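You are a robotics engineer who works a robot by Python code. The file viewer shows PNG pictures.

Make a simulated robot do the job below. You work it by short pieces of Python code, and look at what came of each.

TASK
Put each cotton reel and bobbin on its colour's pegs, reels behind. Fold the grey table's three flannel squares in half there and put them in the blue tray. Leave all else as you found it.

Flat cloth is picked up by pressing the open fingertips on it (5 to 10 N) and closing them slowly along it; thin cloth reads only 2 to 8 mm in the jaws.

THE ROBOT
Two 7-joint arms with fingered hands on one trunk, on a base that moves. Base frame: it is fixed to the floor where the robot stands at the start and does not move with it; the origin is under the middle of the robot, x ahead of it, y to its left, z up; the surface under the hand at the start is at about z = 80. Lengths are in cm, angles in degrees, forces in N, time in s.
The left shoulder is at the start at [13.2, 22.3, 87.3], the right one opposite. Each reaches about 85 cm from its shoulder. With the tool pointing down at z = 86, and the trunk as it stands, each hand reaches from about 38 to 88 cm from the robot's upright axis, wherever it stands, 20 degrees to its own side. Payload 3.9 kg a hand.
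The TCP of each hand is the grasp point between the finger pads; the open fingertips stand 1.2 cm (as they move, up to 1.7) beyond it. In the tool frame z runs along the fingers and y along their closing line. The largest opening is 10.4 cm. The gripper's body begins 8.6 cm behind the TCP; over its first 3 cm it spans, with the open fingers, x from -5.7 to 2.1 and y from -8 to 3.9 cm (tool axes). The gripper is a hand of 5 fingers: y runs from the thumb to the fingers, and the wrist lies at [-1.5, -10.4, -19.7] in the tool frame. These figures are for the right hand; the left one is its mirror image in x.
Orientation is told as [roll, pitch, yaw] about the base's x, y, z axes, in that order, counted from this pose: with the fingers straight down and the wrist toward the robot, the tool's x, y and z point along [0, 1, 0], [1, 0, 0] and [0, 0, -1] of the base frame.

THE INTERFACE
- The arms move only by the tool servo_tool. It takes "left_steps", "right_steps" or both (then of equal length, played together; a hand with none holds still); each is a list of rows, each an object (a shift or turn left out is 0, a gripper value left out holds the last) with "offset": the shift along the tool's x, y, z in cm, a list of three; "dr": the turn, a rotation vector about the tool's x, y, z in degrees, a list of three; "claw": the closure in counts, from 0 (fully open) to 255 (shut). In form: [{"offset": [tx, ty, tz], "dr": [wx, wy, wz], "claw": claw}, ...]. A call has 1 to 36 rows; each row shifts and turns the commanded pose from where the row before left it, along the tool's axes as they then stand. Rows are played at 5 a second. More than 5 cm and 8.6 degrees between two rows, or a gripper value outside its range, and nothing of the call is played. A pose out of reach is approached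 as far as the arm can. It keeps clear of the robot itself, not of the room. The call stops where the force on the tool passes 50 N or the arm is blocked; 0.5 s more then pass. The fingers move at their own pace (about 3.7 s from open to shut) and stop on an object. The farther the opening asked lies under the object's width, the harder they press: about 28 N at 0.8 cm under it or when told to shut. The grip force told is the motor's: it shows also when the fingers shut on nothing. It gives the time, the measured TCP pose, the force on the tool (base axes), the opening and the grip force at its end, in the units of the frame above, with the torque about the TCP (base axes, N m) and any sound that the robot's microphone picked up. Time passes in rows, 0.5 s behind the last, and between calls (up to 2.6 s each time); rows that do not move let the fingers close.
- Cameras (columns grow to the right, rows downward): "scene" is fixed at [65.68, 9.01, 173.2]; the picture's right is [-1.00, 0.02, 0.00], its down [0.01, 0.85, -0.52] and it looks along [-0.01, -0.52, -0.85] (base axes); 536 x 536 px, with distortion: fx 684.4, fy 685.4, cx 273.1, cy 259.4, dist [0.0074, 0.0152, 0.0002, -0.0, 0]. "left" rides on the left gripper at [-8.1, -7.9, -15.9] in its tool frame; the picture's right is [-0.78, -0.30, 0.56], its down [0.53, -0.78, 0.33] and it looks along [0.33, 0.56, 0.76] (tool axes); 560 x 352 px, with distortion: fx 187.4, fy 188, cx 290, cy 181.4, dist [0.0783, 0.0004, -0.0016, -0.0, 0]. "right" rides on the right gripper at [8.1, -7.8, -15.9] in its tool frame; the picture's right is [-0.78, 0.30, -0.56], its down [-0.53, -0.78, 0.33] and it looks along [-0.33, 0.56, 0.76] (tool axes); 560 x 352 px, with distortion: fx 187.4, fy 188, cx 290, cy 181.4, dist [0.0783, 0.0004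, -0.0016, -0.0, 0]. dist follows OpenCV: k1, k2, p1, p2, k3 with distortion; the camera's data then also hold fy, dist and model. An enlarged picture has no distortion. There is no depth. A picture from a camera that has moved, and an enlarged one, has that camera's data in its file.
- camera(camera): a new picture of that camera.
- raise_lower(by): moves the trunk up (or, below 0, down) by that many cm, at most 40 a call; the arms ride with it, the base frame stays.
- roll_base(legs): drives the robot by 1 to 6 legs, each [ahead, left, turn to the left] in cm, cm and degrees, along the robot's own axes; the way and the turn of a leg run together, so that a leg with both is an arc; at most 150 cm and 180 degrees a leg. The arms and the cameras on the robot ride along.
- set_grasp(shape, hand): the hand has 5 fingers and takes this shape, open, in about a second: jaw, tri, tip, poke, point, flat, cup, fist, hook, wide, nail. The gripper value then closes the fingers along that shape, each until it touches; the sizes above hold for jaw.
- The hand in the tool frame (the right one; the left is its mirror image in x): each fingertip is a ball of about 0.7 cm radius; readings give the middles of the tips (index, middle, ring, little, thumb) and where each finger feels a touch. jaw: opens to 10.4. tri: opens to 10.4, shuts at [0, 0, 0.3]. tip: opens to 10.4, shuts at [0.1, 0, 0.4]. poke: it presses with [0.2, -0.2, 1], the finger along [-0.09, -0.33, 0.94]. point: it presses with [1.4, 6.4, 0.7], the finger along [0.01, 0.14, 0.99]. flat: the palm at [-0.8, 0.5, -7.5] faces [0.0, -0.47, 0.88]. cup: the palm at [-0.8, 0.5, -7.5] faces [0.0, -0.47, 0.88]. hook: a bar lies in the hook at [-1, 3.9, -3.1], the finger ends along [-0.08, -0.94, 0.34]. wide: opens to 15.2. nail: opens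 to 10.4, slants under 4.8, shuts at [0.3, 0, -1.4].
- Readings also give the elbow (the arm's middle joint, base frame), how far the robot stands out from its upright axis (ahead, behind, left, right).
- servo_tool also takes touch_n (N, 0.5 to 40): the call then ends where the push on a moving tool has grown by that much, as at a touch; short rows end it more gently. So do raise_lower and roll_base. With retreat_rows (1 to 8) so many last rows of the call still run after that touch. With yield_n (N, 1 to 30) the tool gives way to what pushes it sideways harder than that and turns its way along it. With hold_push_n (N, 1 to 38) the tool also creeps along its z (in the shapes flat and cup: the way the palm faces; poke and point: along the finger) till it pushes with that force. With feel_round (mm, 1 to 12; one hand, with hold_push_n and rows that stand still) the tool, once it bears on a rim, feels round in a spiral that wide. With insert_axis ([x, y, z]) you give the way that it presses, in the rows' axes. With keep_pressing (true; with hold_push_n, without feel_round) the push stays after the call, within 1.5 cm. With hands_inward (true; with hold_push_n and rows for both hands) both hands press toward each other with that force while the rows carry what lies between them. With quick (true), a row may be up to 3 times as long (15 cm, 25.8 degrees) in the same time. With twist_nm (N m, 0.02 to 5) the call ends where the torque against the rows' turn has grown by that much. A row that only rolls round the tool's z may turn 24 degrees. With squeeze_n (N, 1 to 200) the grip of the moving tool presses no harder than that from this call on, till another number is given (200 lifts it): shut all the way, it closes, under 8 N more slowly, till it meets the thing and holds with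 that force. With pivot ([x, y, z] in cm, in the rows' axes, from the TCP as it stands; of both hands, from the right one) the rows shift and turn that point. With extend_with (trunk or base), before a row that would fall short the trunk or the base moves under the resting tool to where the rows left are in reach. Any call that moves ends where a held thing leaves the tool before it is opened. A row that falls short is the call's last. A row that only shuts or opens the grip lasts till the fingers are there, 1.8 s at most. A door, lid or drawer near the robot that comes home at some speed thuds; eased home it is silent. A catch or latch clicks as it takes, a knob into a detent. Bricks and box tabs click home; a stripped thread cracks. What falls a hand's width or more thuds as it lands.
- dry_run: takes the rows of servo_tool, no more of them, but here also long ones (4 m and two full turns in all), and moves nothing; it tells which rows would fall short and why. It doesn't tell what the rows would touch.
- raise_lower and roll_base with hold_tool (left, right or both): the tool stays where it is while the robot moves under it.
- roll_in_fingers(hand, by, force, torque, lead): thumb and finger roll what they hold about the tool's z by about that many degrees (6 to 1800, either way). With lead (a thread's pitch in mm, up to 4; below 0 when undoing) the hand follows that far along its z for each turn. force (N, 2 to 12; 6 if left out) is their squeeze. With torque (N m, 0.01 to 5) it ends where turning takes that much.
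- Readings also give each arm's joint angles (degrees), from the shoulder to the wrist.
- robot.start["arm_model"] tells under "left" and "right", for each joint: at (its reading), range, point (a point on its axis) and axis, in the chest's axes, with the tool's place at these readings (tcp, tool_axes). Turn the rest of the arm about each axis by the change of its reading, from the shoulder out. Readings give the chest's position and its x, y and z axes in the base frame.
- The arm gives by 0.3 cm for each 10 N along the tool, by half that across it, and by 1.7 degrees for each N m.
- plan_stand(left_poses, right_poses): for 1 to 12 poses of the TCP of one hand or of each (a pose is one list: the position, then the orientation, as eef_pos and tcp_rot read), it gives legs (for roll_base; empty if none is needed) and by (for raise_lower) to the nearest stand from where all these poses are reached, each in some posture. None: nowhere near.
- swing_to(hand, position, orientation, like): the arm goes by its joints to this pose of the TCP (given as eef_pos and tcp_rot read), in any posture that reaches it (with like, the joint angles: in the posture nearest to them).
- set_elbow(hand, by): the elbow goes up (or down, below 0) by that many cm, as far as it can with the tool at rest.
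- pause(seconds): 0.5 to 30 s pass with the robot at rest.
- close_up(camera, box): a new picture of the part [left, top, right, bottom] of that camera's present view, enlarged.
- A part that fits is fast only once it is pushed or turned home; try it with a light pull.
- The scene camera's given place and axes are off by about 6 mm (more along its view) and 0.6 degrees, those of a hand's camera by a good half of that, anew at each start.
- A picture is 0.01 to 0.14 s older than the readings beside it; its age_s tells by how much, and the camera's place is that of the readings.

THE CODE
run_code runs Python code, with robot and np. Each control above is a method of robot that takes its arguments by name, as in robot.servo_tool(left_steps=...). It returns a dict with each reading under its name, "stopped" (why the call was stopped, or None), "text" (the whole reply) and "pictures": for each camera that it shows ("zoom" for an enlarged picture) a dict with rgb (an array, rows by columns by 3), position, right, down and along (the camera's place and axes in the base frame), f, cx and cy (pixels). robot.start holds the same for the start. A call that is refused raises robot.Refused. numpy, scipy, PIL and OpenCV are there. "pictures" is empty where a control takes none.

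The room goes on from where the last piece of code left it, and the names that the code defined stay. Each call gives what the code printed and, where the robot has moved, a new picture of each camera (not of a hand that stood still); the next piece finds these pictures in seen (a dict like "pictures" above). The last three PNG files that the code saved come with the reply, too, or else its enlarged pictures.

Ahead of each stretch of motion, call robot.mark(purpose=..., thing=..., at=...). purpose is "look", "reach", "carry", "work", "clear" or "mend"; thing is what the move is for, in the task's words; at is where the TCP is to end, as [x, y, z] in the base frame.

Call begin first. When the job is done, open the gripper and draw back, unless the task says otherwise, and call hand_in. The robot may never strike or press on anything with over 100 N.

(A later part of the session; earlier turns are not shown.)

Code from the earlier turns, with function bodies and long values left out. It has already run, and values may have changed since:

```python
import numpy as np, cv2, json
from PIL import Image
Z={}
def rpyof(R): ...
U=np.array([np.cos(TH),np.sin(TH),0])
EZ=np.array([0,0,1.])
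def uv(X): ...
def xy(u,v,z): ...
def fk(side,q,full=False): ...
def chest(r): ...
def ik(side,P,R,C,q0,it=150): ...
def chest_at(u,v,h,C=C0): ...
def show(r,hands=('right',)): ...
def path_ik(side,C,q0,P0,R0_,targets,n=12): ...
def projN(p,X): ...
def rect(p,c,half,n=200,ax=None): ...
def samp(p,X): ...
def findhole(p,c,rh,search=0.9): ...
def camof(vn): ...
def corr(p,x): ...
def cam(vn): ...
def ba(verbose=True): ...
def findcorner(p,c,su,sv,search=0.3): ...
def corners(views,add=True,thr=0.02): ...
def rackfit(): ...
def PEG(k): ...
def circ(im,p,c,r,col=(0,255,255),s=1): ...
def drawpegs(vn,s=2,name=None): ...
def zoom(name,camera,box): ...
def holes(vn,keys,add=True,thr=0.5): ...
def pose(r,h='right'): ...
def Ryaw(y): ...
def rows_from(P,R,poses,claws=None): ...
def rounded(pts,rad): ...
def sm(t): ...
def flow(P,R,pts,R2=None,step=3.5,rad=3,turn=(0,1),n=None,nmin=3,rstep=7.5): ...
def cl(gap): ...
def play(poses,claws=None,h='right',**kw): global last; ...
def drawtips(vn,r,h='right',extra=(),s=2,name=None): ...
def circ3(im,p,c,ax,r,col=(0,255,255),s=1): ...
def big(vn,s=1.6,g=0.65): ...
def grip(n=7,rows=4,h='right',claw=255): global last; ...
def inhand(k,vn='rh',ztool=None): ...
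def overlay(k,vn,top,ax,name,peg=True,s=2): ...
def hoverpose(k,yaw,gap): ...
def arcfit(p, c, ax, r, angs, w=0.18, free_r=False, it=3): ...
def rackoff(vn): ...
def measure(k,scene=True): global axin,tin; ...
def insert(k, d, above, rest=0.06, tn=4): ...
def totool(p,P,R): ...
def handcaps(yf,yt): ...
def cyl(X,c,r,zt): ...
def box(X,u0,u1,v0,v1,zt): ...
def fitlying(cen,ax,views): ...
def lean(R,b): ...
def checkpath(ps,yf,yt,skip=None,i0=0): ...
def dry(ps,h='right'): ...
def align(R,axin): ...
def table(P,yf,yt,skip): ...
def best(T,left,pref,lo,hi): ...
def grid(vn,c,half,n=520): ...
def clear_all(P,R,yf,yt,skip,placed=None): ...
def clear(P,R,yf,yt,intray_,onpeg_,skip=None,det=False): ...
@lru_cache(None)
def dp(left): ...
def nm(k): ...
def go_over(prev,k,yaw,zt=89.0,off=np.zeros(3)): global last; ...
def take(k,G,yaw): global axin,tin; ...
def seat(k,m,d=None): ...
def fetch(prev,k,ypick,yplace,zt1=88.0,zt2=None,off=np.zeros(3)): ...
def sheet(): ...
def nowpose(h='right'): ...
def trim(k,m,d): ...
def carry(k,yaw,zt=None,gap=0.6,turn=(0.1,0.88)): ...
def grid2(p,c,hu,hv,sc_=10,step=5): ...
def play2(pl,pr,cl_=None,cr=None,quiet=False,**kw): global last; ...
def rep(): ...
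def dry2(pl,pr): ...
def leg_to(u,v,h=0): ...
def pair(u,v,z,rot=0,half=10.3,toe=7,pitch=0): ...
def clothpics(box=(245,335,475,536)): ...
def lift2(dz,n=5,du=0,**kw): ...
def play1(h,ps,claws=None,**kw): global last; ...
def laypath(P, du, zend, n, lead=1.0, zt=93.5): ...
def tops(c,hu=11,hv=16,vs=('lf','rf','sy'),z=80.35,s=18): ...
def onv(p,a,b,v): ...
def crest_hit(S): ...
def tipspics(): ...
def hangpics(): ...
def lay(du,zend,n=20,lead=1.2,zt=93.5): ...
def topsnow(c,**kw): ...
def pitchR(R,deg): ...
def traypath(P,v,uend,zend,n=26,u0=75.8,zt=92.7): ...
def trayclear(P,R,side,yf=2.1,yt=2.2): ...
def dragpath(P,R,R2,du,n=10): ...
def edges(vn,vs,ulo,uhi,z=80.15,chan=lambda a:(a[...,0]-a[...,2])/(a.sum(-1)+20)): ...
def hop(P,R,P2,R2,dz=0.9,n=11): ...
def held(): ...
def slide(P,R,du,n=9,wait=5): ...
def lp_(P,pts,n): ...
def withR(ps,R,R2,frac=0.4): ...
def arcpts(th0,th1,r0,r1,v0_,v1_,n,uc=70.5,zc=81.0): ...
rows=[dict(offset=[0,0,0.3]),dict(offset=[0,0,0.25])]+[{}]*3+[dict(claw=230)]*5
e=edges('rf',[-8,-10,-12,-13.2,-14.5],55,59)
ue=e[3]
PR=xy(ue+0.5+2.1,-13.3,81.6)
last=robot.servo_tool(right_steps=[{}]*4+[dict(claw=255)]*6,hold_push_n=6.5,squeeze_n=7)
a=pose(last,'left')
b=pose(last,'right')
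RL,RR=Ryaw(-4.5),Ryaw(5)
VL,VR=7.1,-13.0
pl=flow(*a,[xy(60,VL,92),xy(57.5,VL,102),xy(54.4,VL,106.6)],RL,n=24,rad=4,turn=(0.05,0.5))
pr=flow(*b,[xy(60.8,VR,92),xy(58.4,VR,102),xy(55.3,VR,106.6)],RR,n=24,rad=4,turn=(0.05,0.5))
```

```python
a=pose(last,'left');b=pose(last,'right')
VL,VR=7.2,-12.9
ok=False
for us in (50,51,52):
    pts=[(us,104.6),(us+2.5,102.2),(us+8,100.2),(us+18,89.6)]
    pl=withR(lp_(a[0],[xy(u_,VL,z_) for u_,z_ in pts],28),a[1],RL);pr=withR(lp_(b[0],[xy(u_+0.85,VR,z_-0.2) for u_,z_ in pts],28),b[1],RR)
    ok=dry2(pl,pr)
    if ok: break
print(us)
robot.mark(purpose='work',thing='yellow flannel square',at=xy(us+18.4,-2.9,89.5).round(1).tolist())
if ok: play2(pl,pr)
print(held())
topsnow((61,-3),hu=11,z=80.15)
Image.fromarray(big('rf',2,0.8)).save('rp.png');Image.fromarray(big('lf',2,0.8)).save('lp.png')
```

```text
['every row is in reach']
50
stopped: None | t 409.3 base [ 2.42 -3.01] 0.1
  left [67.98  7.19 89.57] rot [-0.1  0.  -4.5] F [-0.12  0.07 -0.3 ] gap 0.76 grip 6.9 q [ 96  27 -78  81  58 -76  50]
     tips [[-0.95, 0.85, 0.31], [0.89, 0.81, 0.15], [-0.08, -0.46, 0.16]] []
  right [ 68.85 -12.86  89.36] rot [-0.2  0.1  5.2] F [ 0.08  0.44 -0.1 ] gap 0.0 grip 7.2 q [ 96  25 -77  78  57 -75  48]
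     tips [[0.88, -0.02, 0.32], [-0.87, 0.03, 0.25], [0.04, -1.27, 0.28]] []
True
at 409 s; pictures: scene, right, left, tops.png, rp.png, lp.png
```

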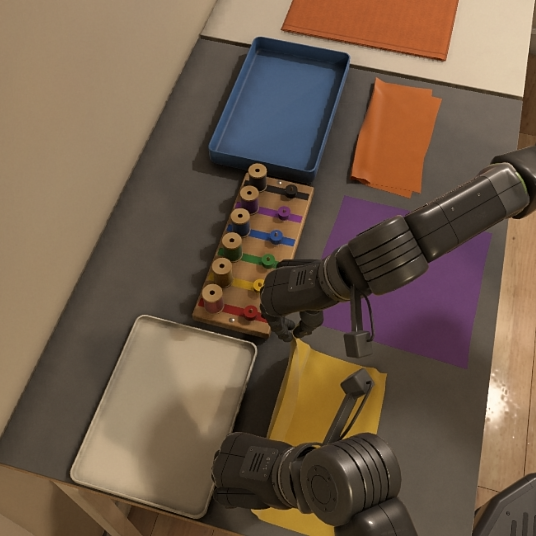

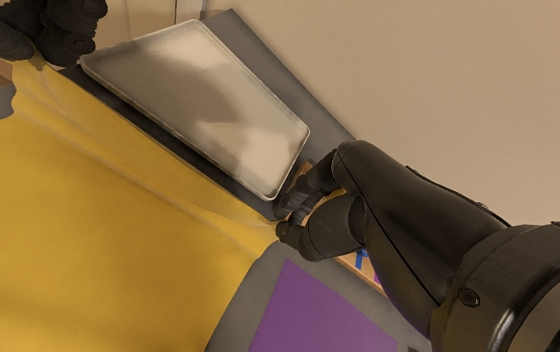

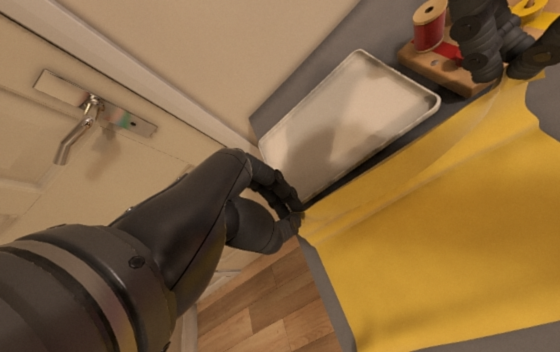

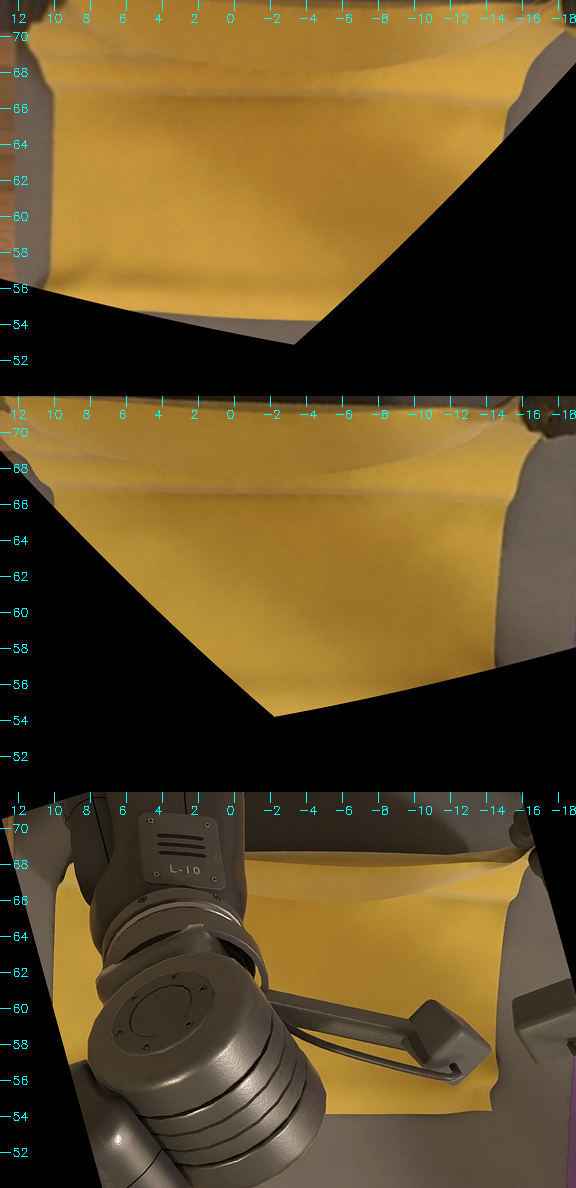

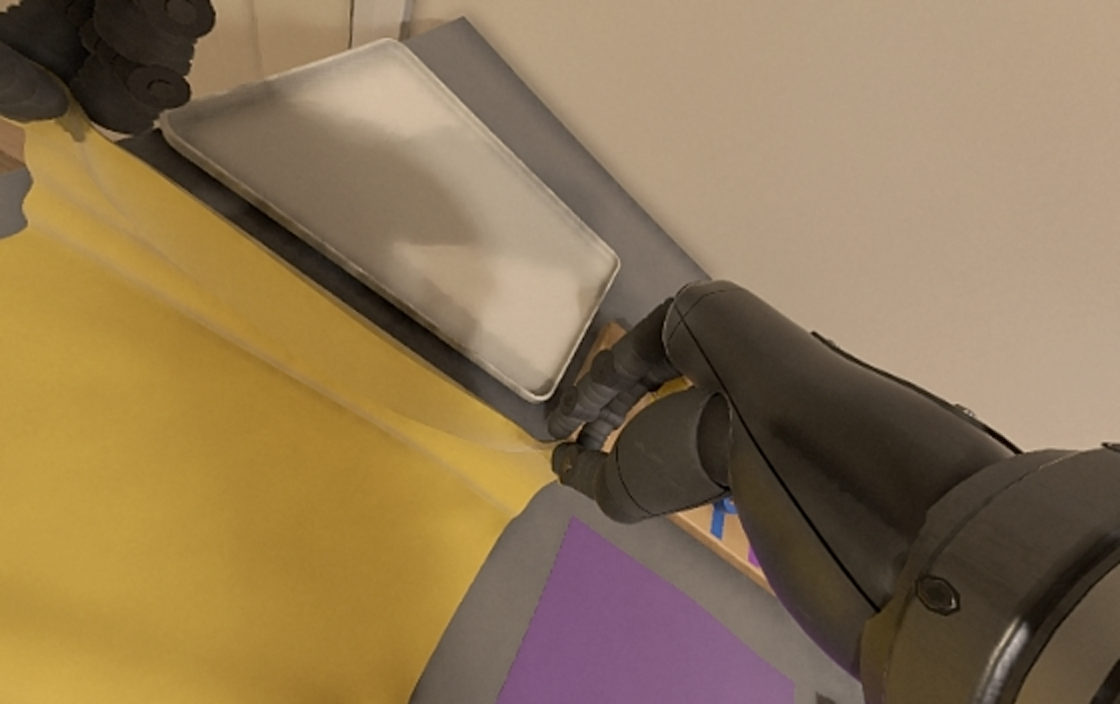

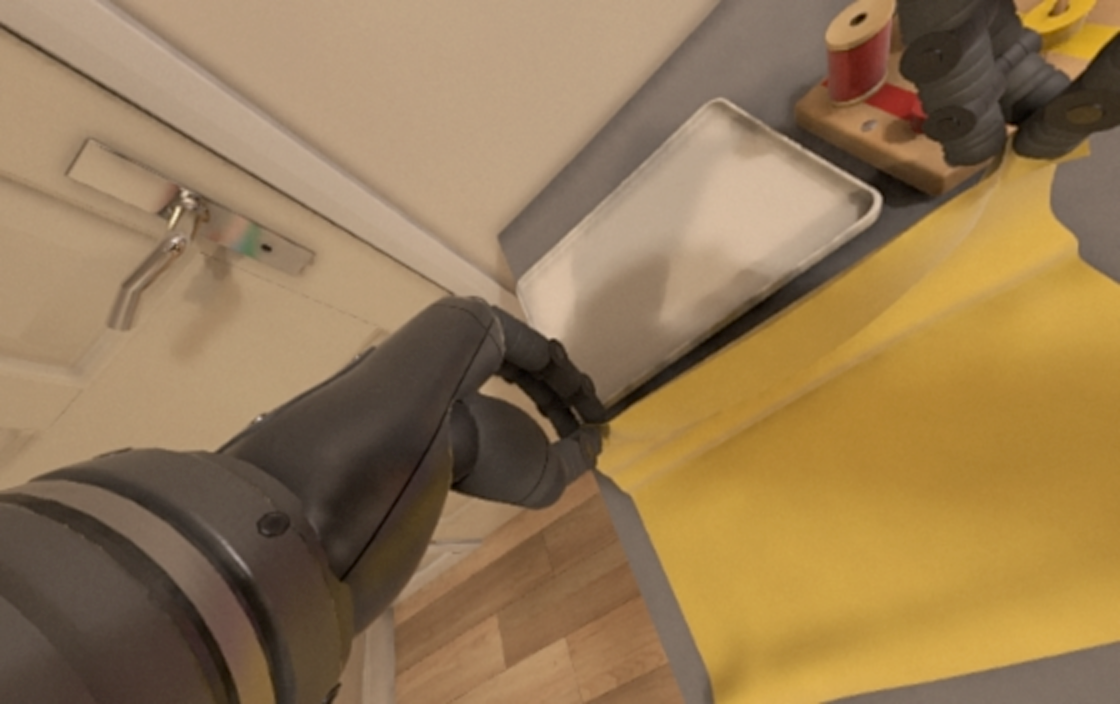

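```python
a=pose(last,'left');b=pose(last,'right')
def arc2(P,uc,r1,th1,v1,n,zc=80.7):
    p=uv(P);r0=np.hypot(p[0]-uc,p[2]-zc);th0=np.degrees(np.arctan2(uc-p[0],p[2]-zc));out=[]
    for i in range(1,n+1):
        t=0.7*sm(i/n)+0.3*i/n;th=np.radians(th0+(th1-th0)*t);r_=r0+(r1-r0)*t*t
        out.append(xy(uc-r_*np.sin(th),p[1]+(v1-p[1])*t,zc+r_*np.cos(th)))
    return out
pl=withR(arc2(a[0],66.5-0.2,10.0,62,7.85,17),a[1],pitchR(Ryaw(-5),12),1.0);pr=withR(arc2(b[0],66.2+0.65,10.0,62,-12.25,17),b[1],pitchR(Ryaw(4.5),12),1.0)
robot.mark(purpose='work',thing='yellow flannel square',at=((pl[-1][0]+pr[-1][0])/2).round(1).tolist())
if dry2(pl,pr): play2(pl,pr)
print(held())
topsnow((60,-3),hu=11,z=80.15)
Image.fromarray(big('rf',2,0.8)).save('rp.png');Image.fromarray(big('lf',2,0.8)).save('lp.png')
```

```text
['every row is in reach']
stopped: None | t 413.1 base [ 2.42 -3.01] 0.1
  left [57.48  7.88 85.38] rot [  1.2 -11.8  -4.9] F [-0.54  0.05  0.2 ] gap 0.76 grip 7.0 q [ 88  40 -82 117  36 -80  73]
     tips [[-0.95, 0.85, 0.31], [0.89, 0.81, 0.15], [-0.08, -0.46, 0.16]] []
  right [ 58.   -12.24  85.41] rot [ -0.6 -11.8   4.4] F [0.49 0.46 0.  ] gap 0.0 grip 6.6 q [ 88  37 -82 115  36 -81  74]
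     tips [[0.88, -0.02, 0.32], [-0.87, 0.03, 0.25], [0.04, -1.27, 0.28]] []
True
at 413 s; pictures: scene, right, left, tops.png, rp.png, lp.png
```

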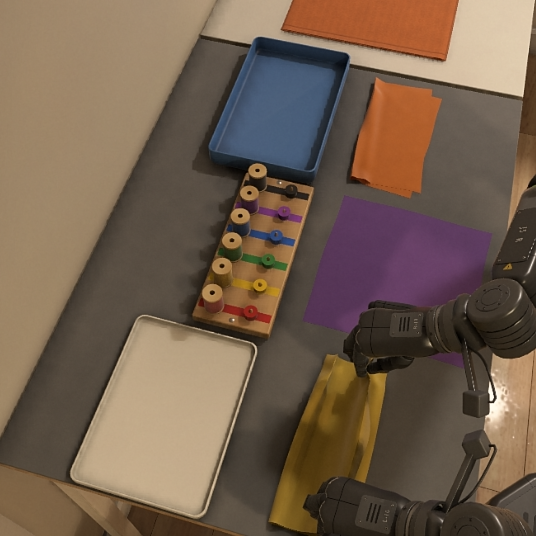

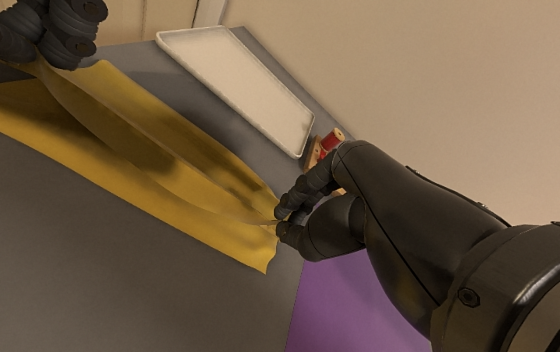

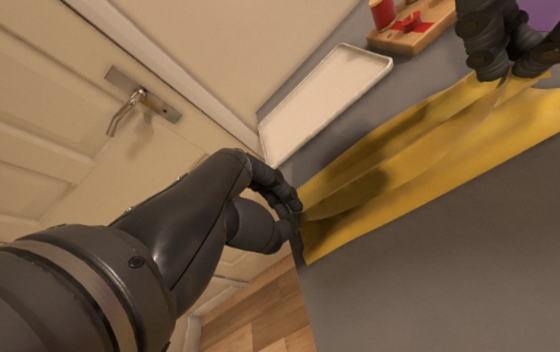

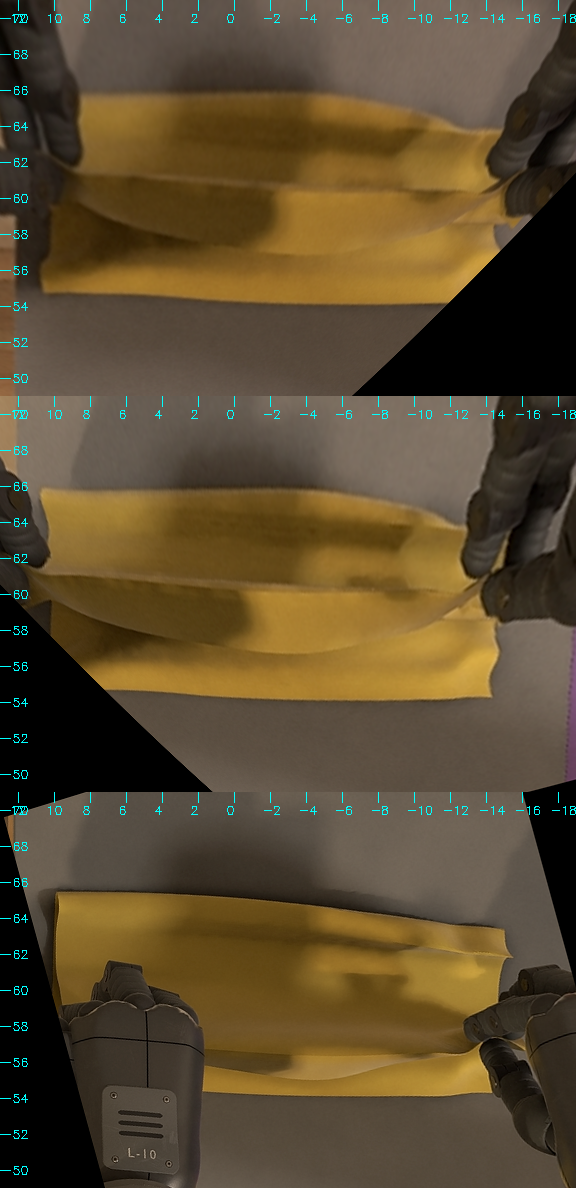

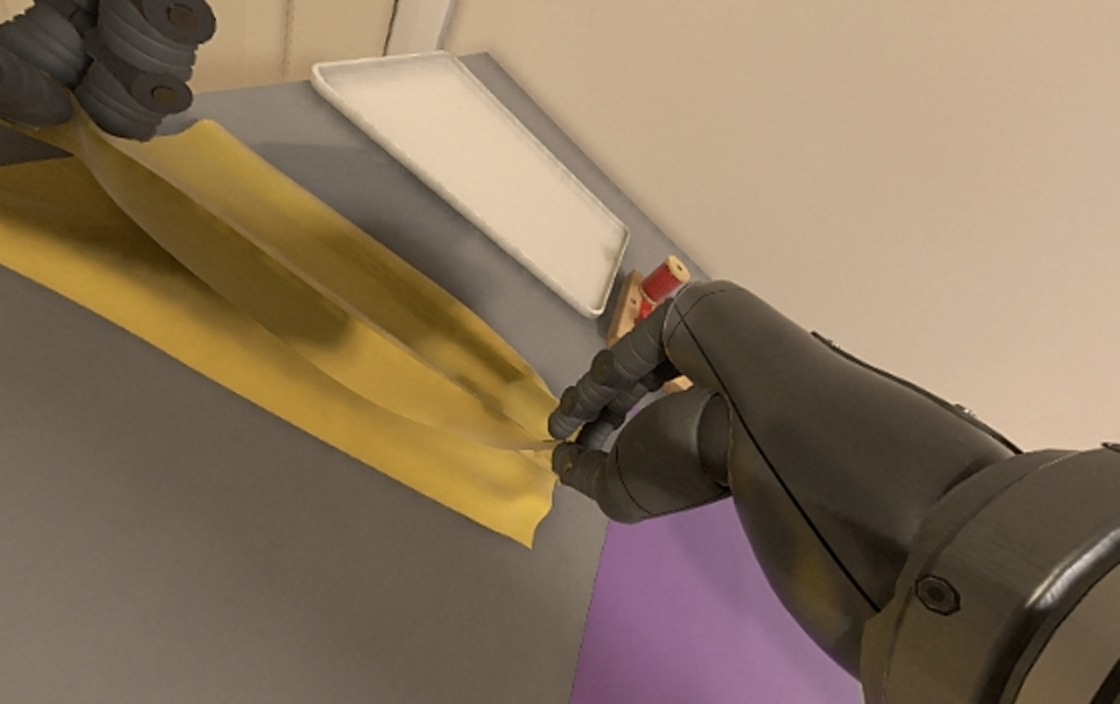

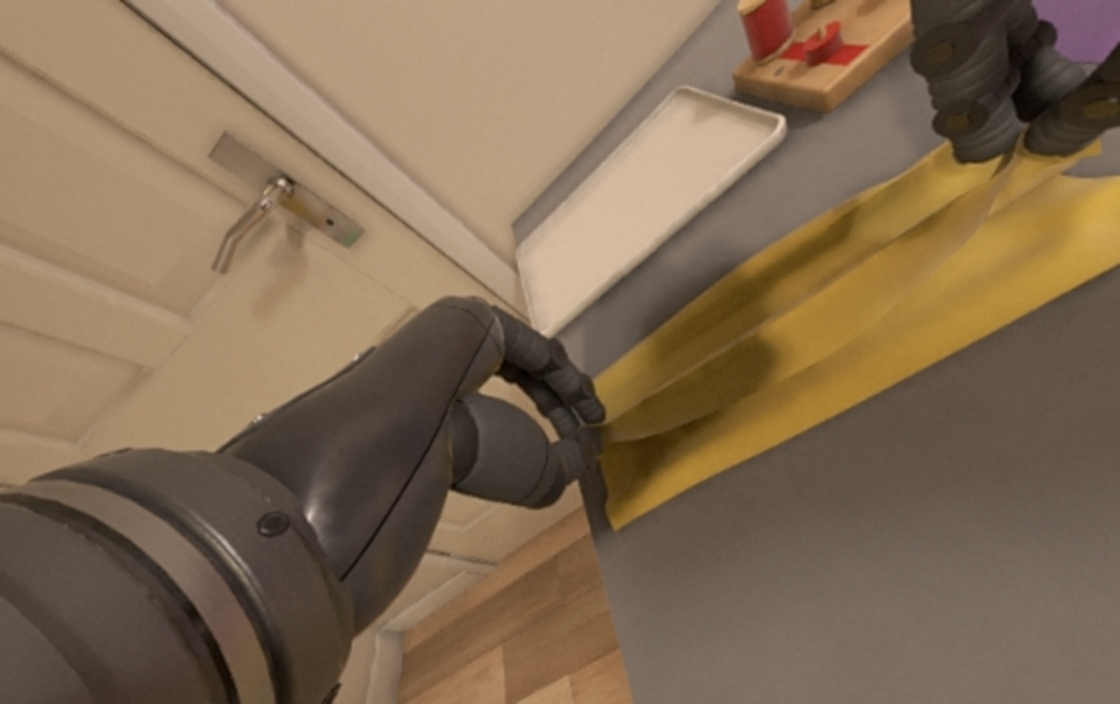

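```python
zoom('sy','scene',[305,335,385,405]);Image.fromarray(big('sy',1.7,0.65)).save('sy.png')
zoom('sp','scene',[255,465,345,536]);Image.fromarray(big('sp',1.7,0.65)).save('sp.png')
zoom('rp','right',[200,160,320,290]);Image.fromarray(big('rp',2,0.7)).save('rp.png')
```

```text
at 413 s; pictures: sy.png, sp.png, rp.png
```

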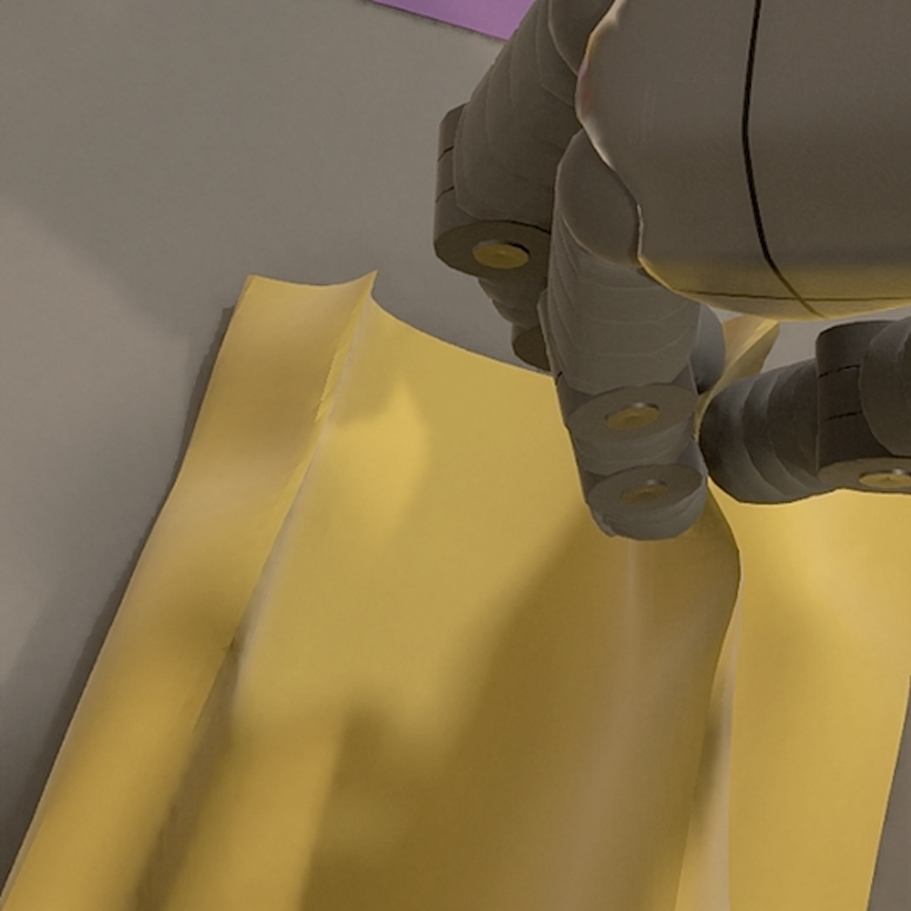

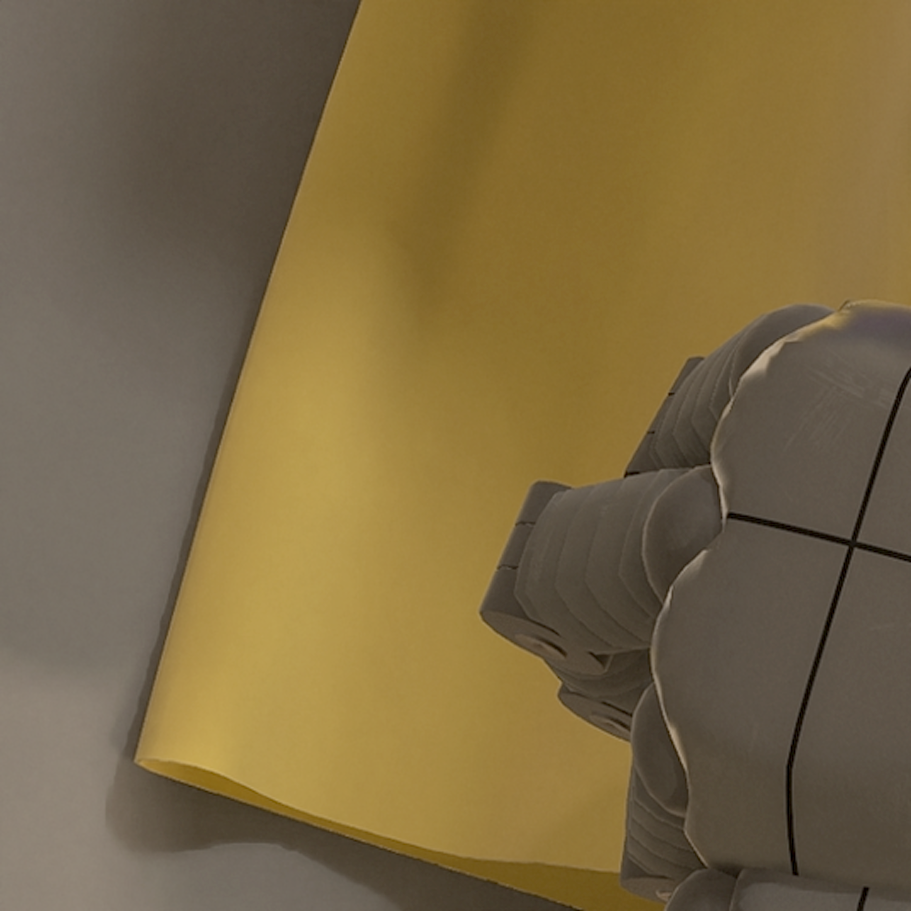

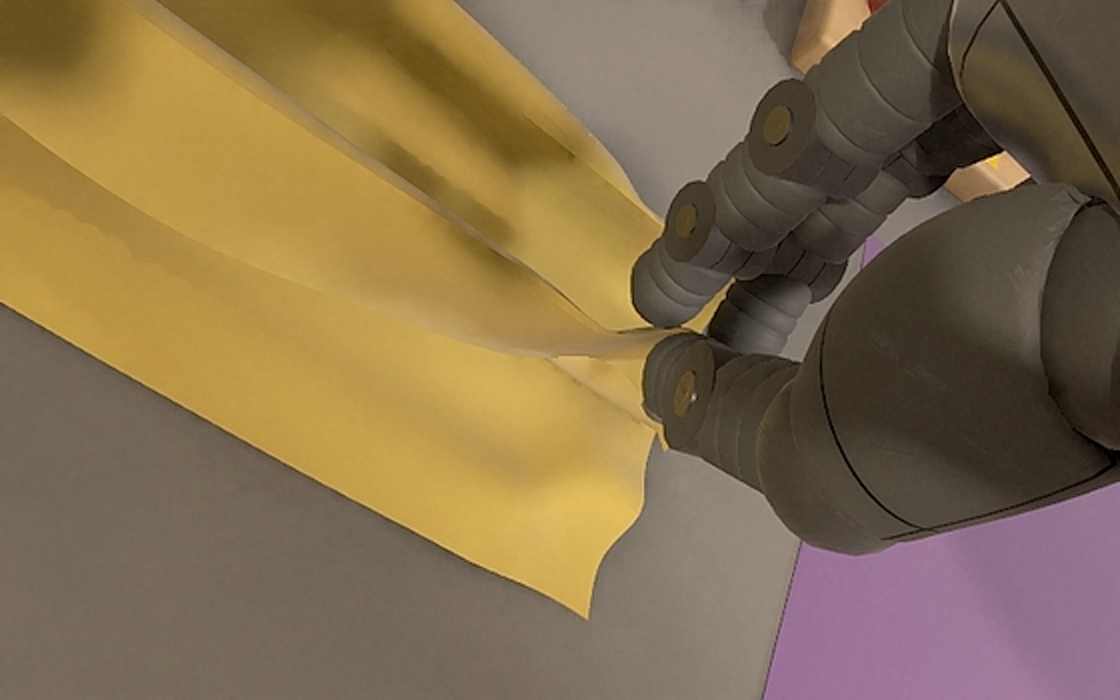

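```python
a=pose(last,'left');b=pose(last,'right')
def there_and_back(P,R,du,v_,uend):
    p1=flow(P,R,[xy(61+du,v_,88.5),xy(65+du,v_,91.3),xy(69.0+du,v_,88.8)],n=16,rad=3)
    p2=flow(p1[-1][0],R,[xy(64.5+du,v_,87.4),xy(uend,v_,85.1)],n=14,rad=3)
    return p1+p2
pl=there_and_back(*a,0,7.85,59.75);pr=there_and_back(*b,0.7,-12.25,60.05)
robot.mark(purpose='mend',thing='yellow flannel square',at=xy(59.9,-2.2,85.1).round(1).tolist())
if dry2(pl,pr): play2(pl,pr)
print(held())
topsnow((60,-3),hu=11,z=80.15)
zoom('sy','scene',[295,335,385,405]);zoom('sp','scene',[245,465,345,536])
Image.fromarray(np.hstack([big('sy',1.3,0.65),big('sp',1.3,0.65)])).save('sy.png')
Image.fromarray(np.vstack([big('rf',1.7,0.8),big('lf',1.7,0.8)])).save('hp.png')
```

```text
['every row is in reach']
stopped: None | t 419.5 base [ 2.42 -3.01] 0.1
  left [59.83  7.78 85.1 ] rot [  1.3 -12.1  -5. ] F [-0.37  0.2   0.3 ] gap 0.76 grip 6.8 q [ 88  39 -82 112  36 -77  71]
     tips [[-0.95, 0.85, 0.31], [0.89, 0.81, 0.15], [-0.08, -0.46, 0.16]] []
  right [ 60.1  -12.26  85.13] rot [ -0.6 -11.8   4.4] F [0.3 0.4 0.2] gap 0.0 grip 6.9 q [ 88  36 -82 110  36 -78  72]
     tips [[0.88, -0.02, 0.32], [-0.87, 0.03, 0.25], [0.04, -1.27, 0.28]] []
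True
at 420 s; pictures: scene, right, left, tops.png, sy.png, hp.png
```

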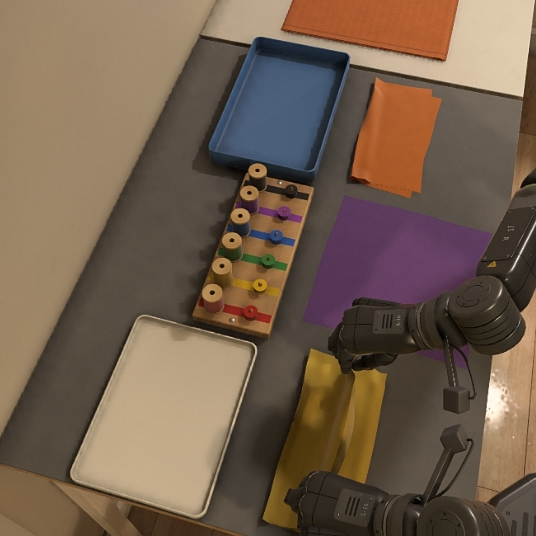

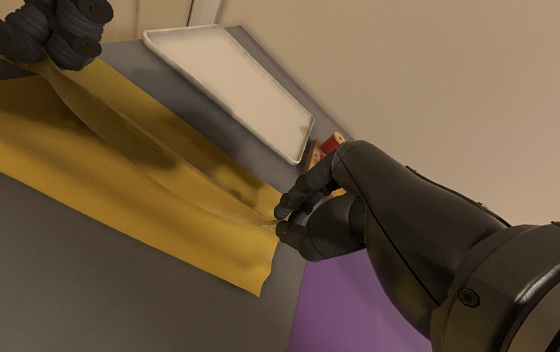

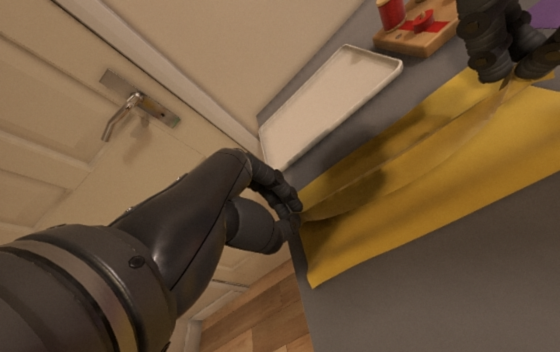

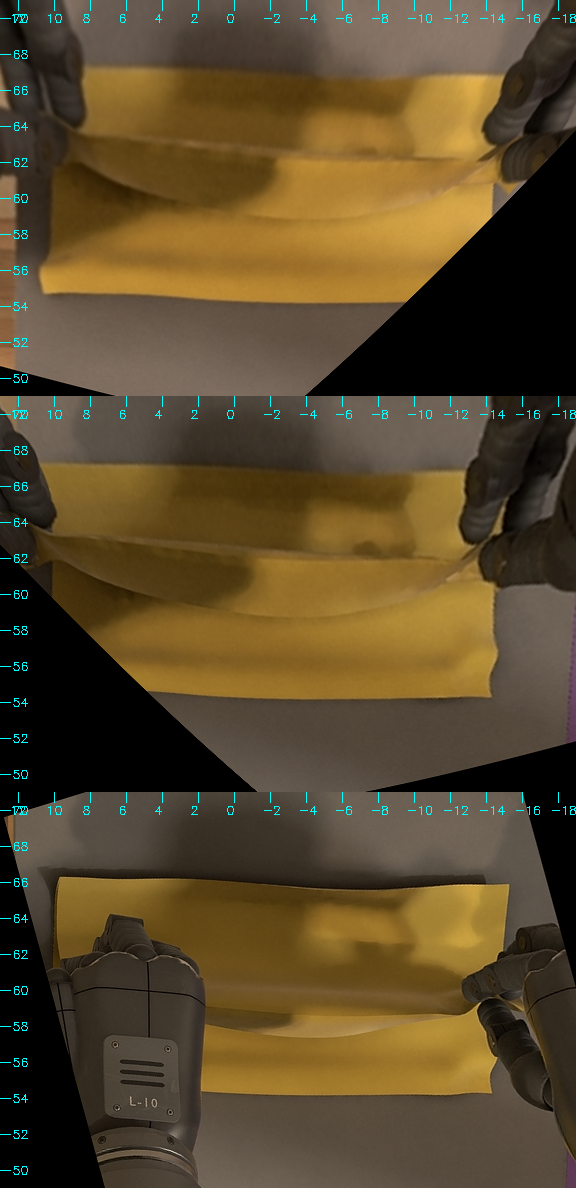

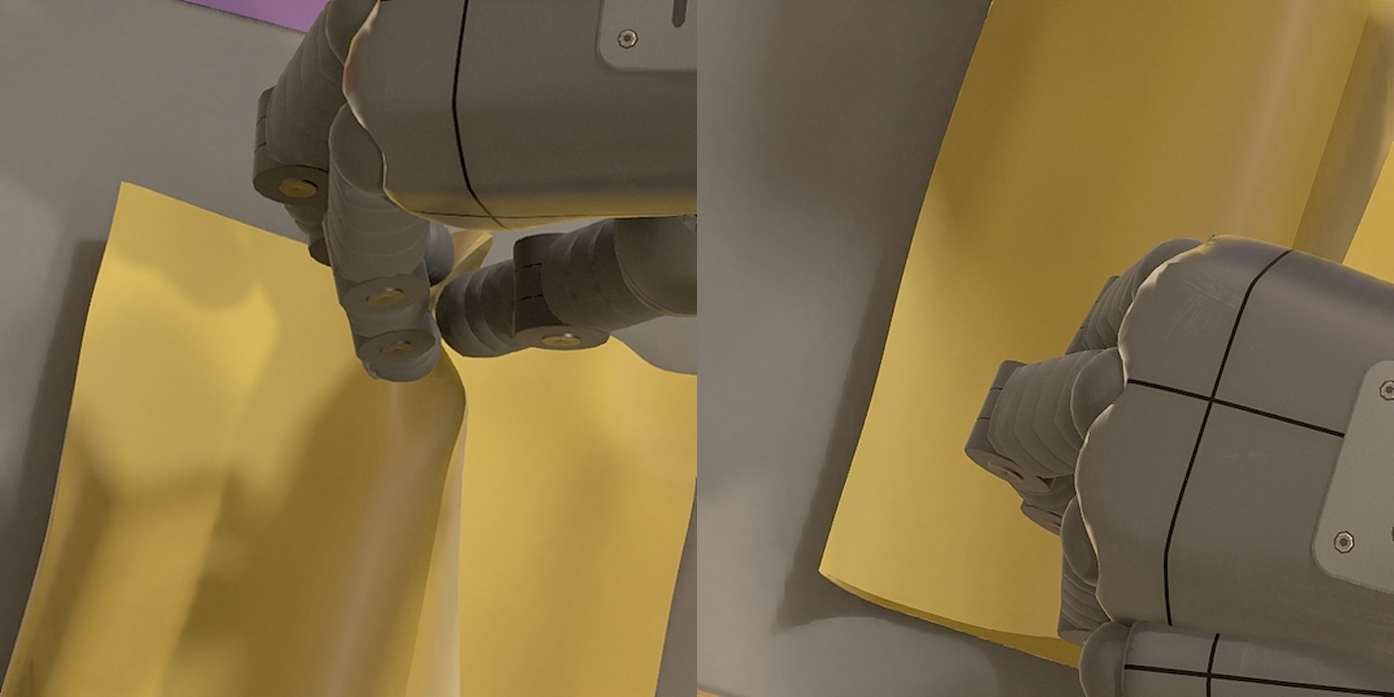

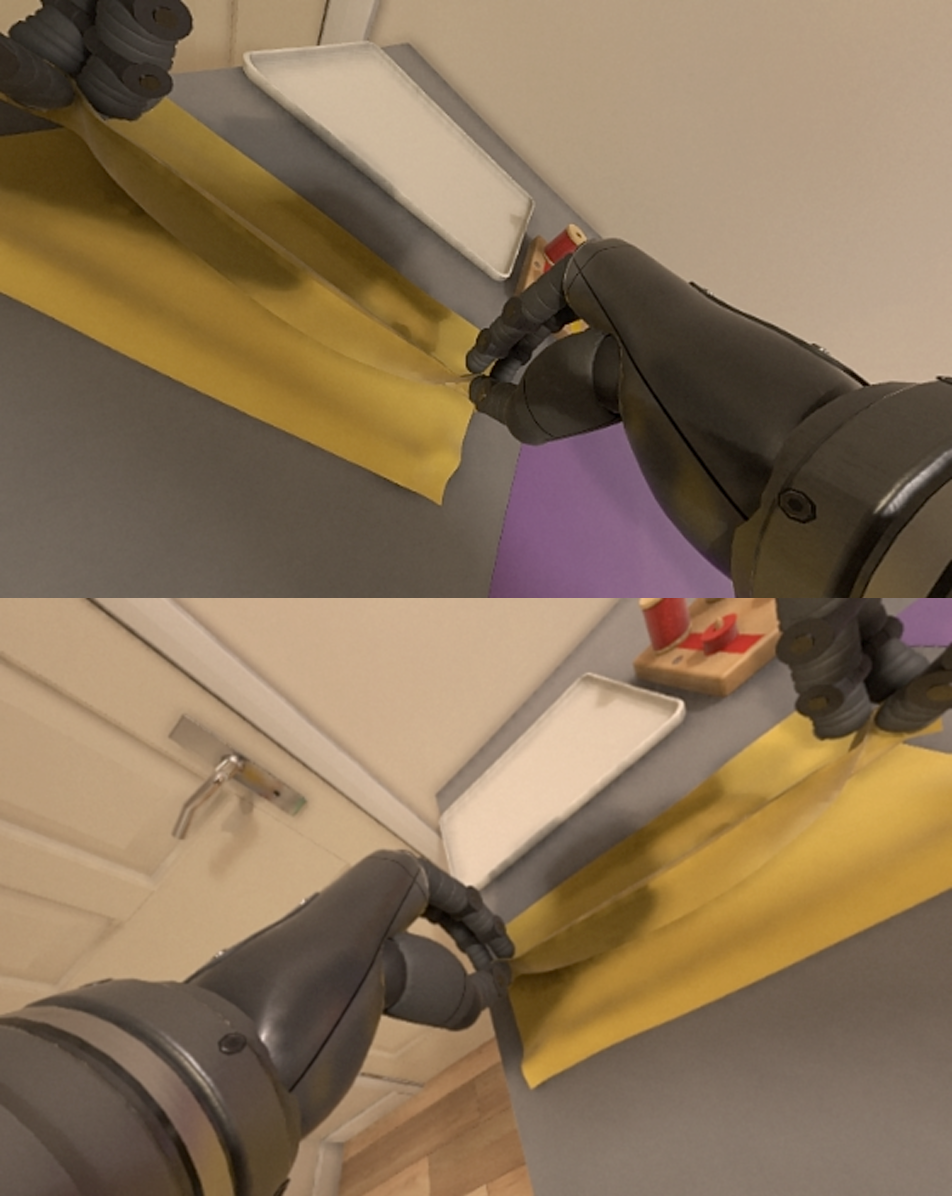

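```python
a=pose(last,'left');b=pose(last,'right')
robot.mark(purpose='clear',thing='yellow flannel square',at=xy(58.7,-2.2,84.7).round(1).tolist())
pl=[a]+flow(*a,[a[0]-1.2*U-0.4*EZ],n=5);pr=[b]+flow(*b,[b[0]-1.2*U-0.4*EZ],n=5)
cs=[188]+[None]*5
play2(pl,pr,cs,cs)
topsnow((60,-3),hu=11,z=80.25)
zoom('sy','scene',[295,335,405,415]);zoom('sp','scene',[245,465,345,536])
Image.fromarray(np.hstack([big('sy',1.3,0.65),big('sp',1.3,0.65)])).save('sy.png')
Image.fromarray(np.vstack([big('rf',1.7,0.8),big('lf',1.7,0.8)])).save('hp.png')
```

```text
stopped: None | t 422.0 base [ 2.42 -3.01] 0.1
  left [58.63  7.83 84.75] rot [  1.3 -12.1  -5. ] F [-0.52  0.37  0.2 ] gap 2.74 grip 0.0 q [ 88  40 -82 114  35 -78  72]
     tips [[-0.89, 1.99, 0.4], [0.88, 2.03, 0.43], [-0.03, -2.2, 0.24]] []
  right [ 58.84 -12.24  84.7 ] rot [ -0.6 -11.8   4.5] F [0.33 0.3  0.  ] gap 2.84 grip 0.1 q [ 88  37 -82 113  35 -79  74]
     tips [[0.95, 2.06, 0.42], [-0.88, 2.01, 0.43], [0.0, -2.21, 0.36]] []
at 422 s; pictures: scene, right, left, tops.png, sy.png, hp.png
```

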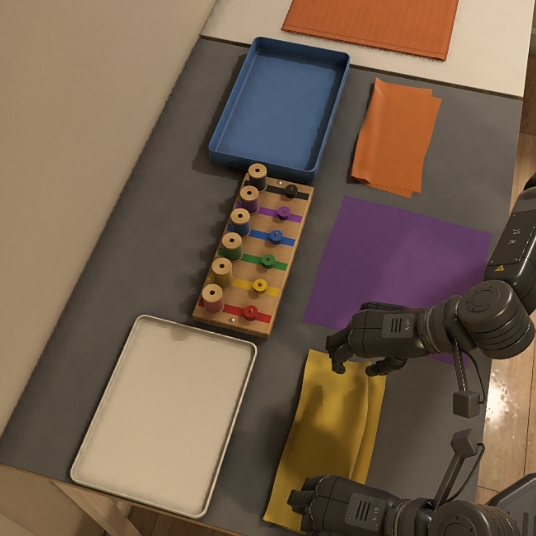

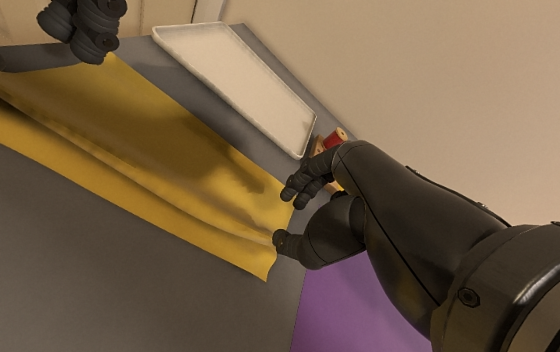

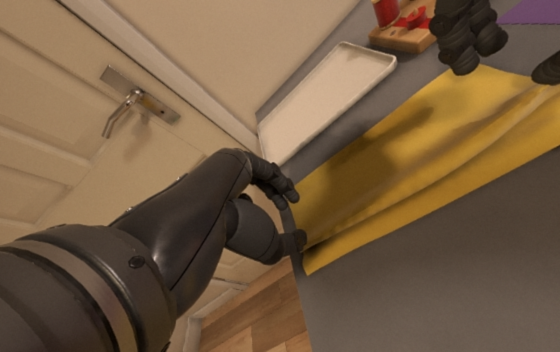

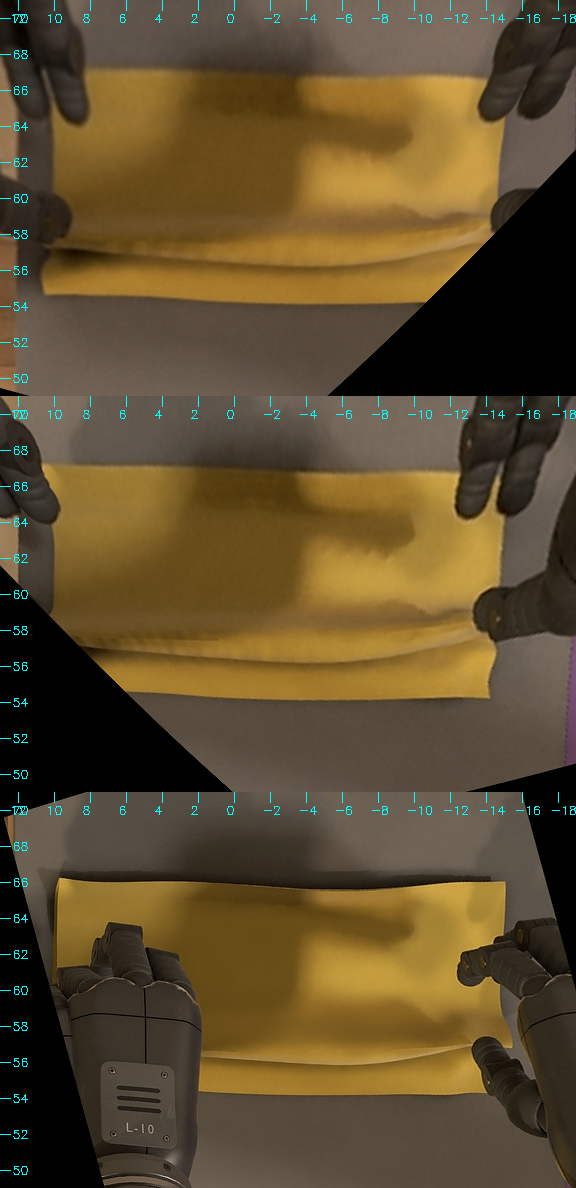

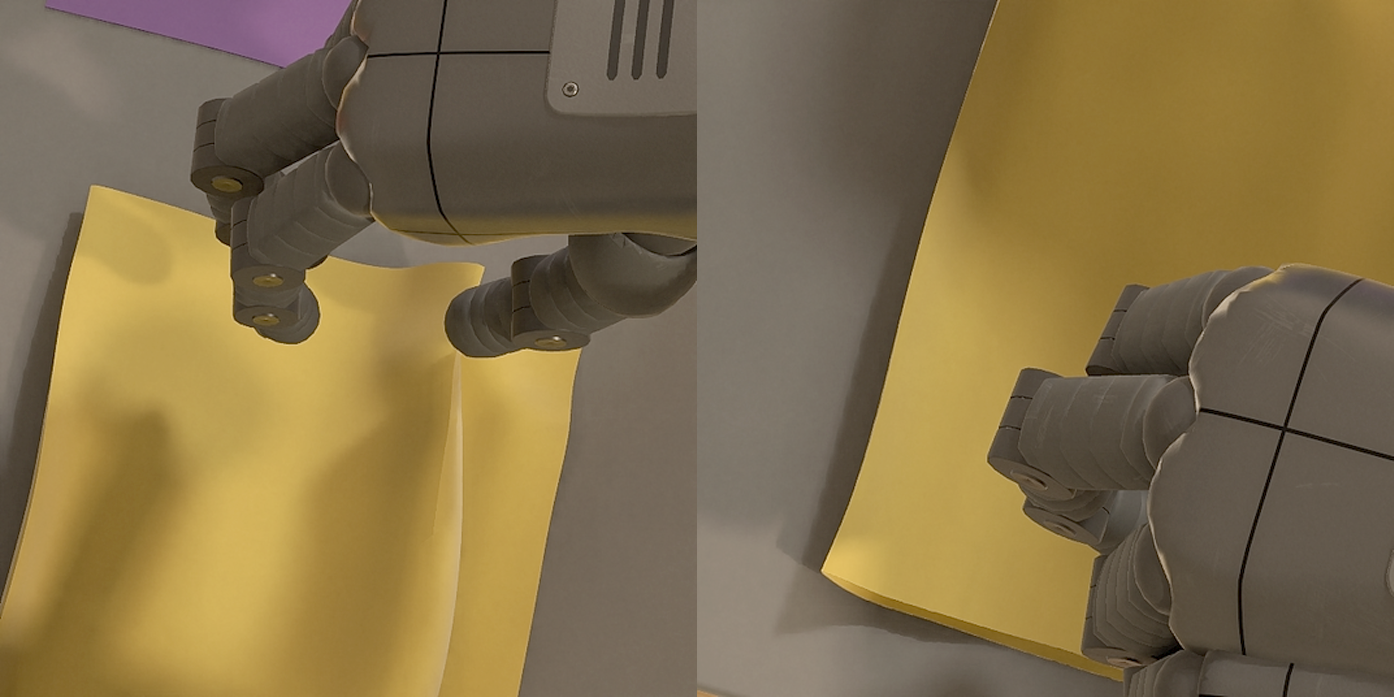

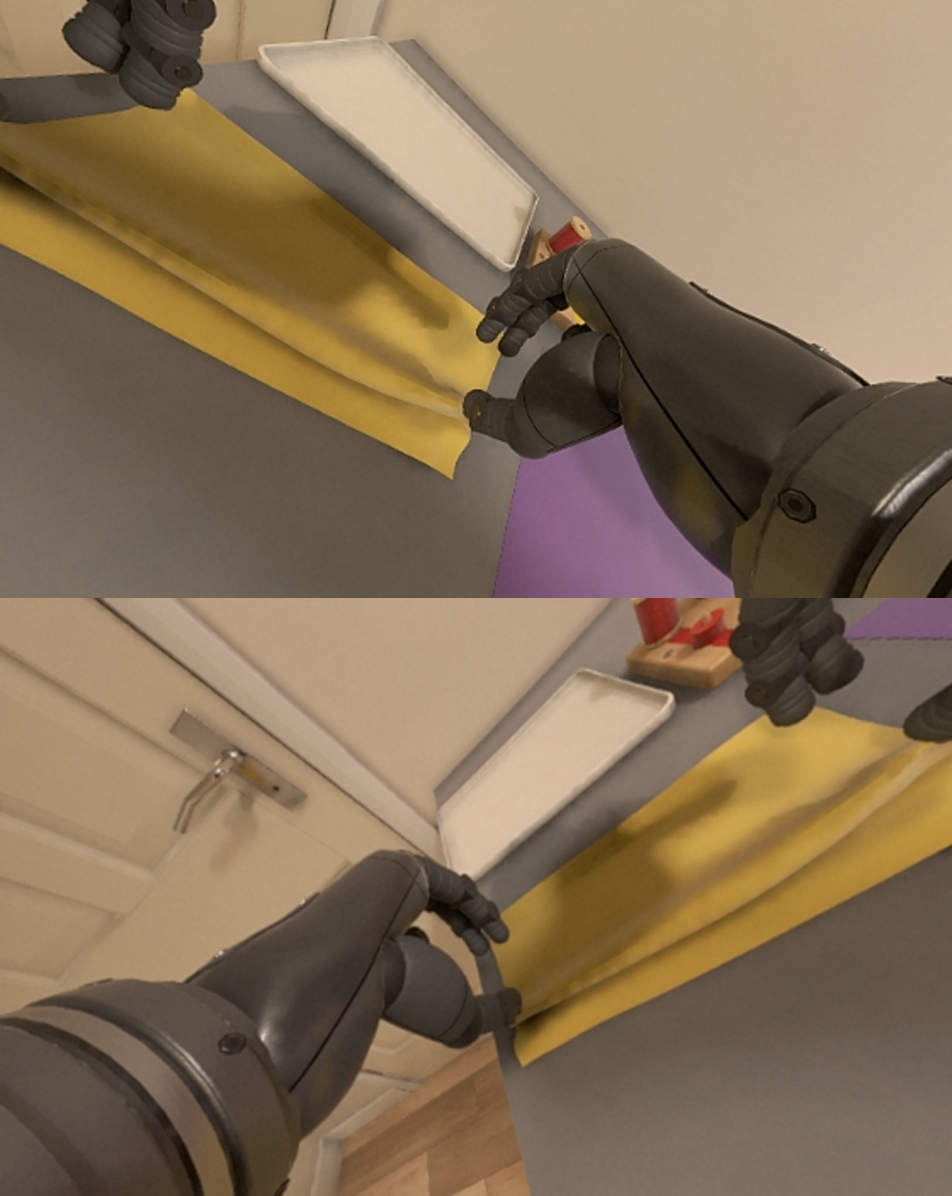

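```python
a=pose(last,'left');b=pose(last,'right')
PL,PR=xy(65.4,7.9,81.9),xy(65.0,-12.55,81.9)
RL,RR=pitchR(Ryaw(-5),-2.0),pitchR(Ryaw(3.2),-2.0)
pl=flow(*a,[PL+2.4*EZ+0.3*U,PL],RL,n=10,rad=2,turn=(0,0.8));pr=flow(*b,[PR+2.4*EZ+0.3*U,PR],RR,n=10,rad=2,turn=(0,0.8))
robot.mark(purpose='reach',thing='yellow flannel square',at=xy(65.2,-2.3,81.3).round(1).tolist())
if dry2(pl,pr): play2(pl,pr)
tipspics()
zoom('sy','scene',[275,335,405,415]);zoom('sp','scene',[245,455,345,536])
Image.fromarray(np.hstack([big('sy',1.3,0.65),big('sp',1.3,0.65)])).save('sy.png')
topsnow((61,-3),hu=10,z=80.25)
```

```text
['every row is in reach']
stopped: None | t 424.3 base [ 2.42 -3.01] 0.1
  left [65.4   7.91 81.87] rot [-0.2  2.  -5.3] F [-0.3   0.33  0.  ] gap 2.74 grip 0.0 q [ 89  30 -80  87  53 -72  54]
     tips [[-0.89, 1.99, 0.4], [0.88, 2.03, 0.43], [-0.03, -2.2, 0.24]] []
  right [ 65.09 -12.55  81.88] rot [0.2 2.1 3.2] F [-0.14  0.48 -0.1 ] gap 2.84 grip 0.1 q [ 89  28 -81  87  52 -74  58]
     tips [[0.95, 2.06, 0.42], [-0.88, 2.01, 0.43], [0.0, -2.21, 0.36]] []
at 424 s; pictures: scene, right, left, hp.png, sy.png, tops.png
```

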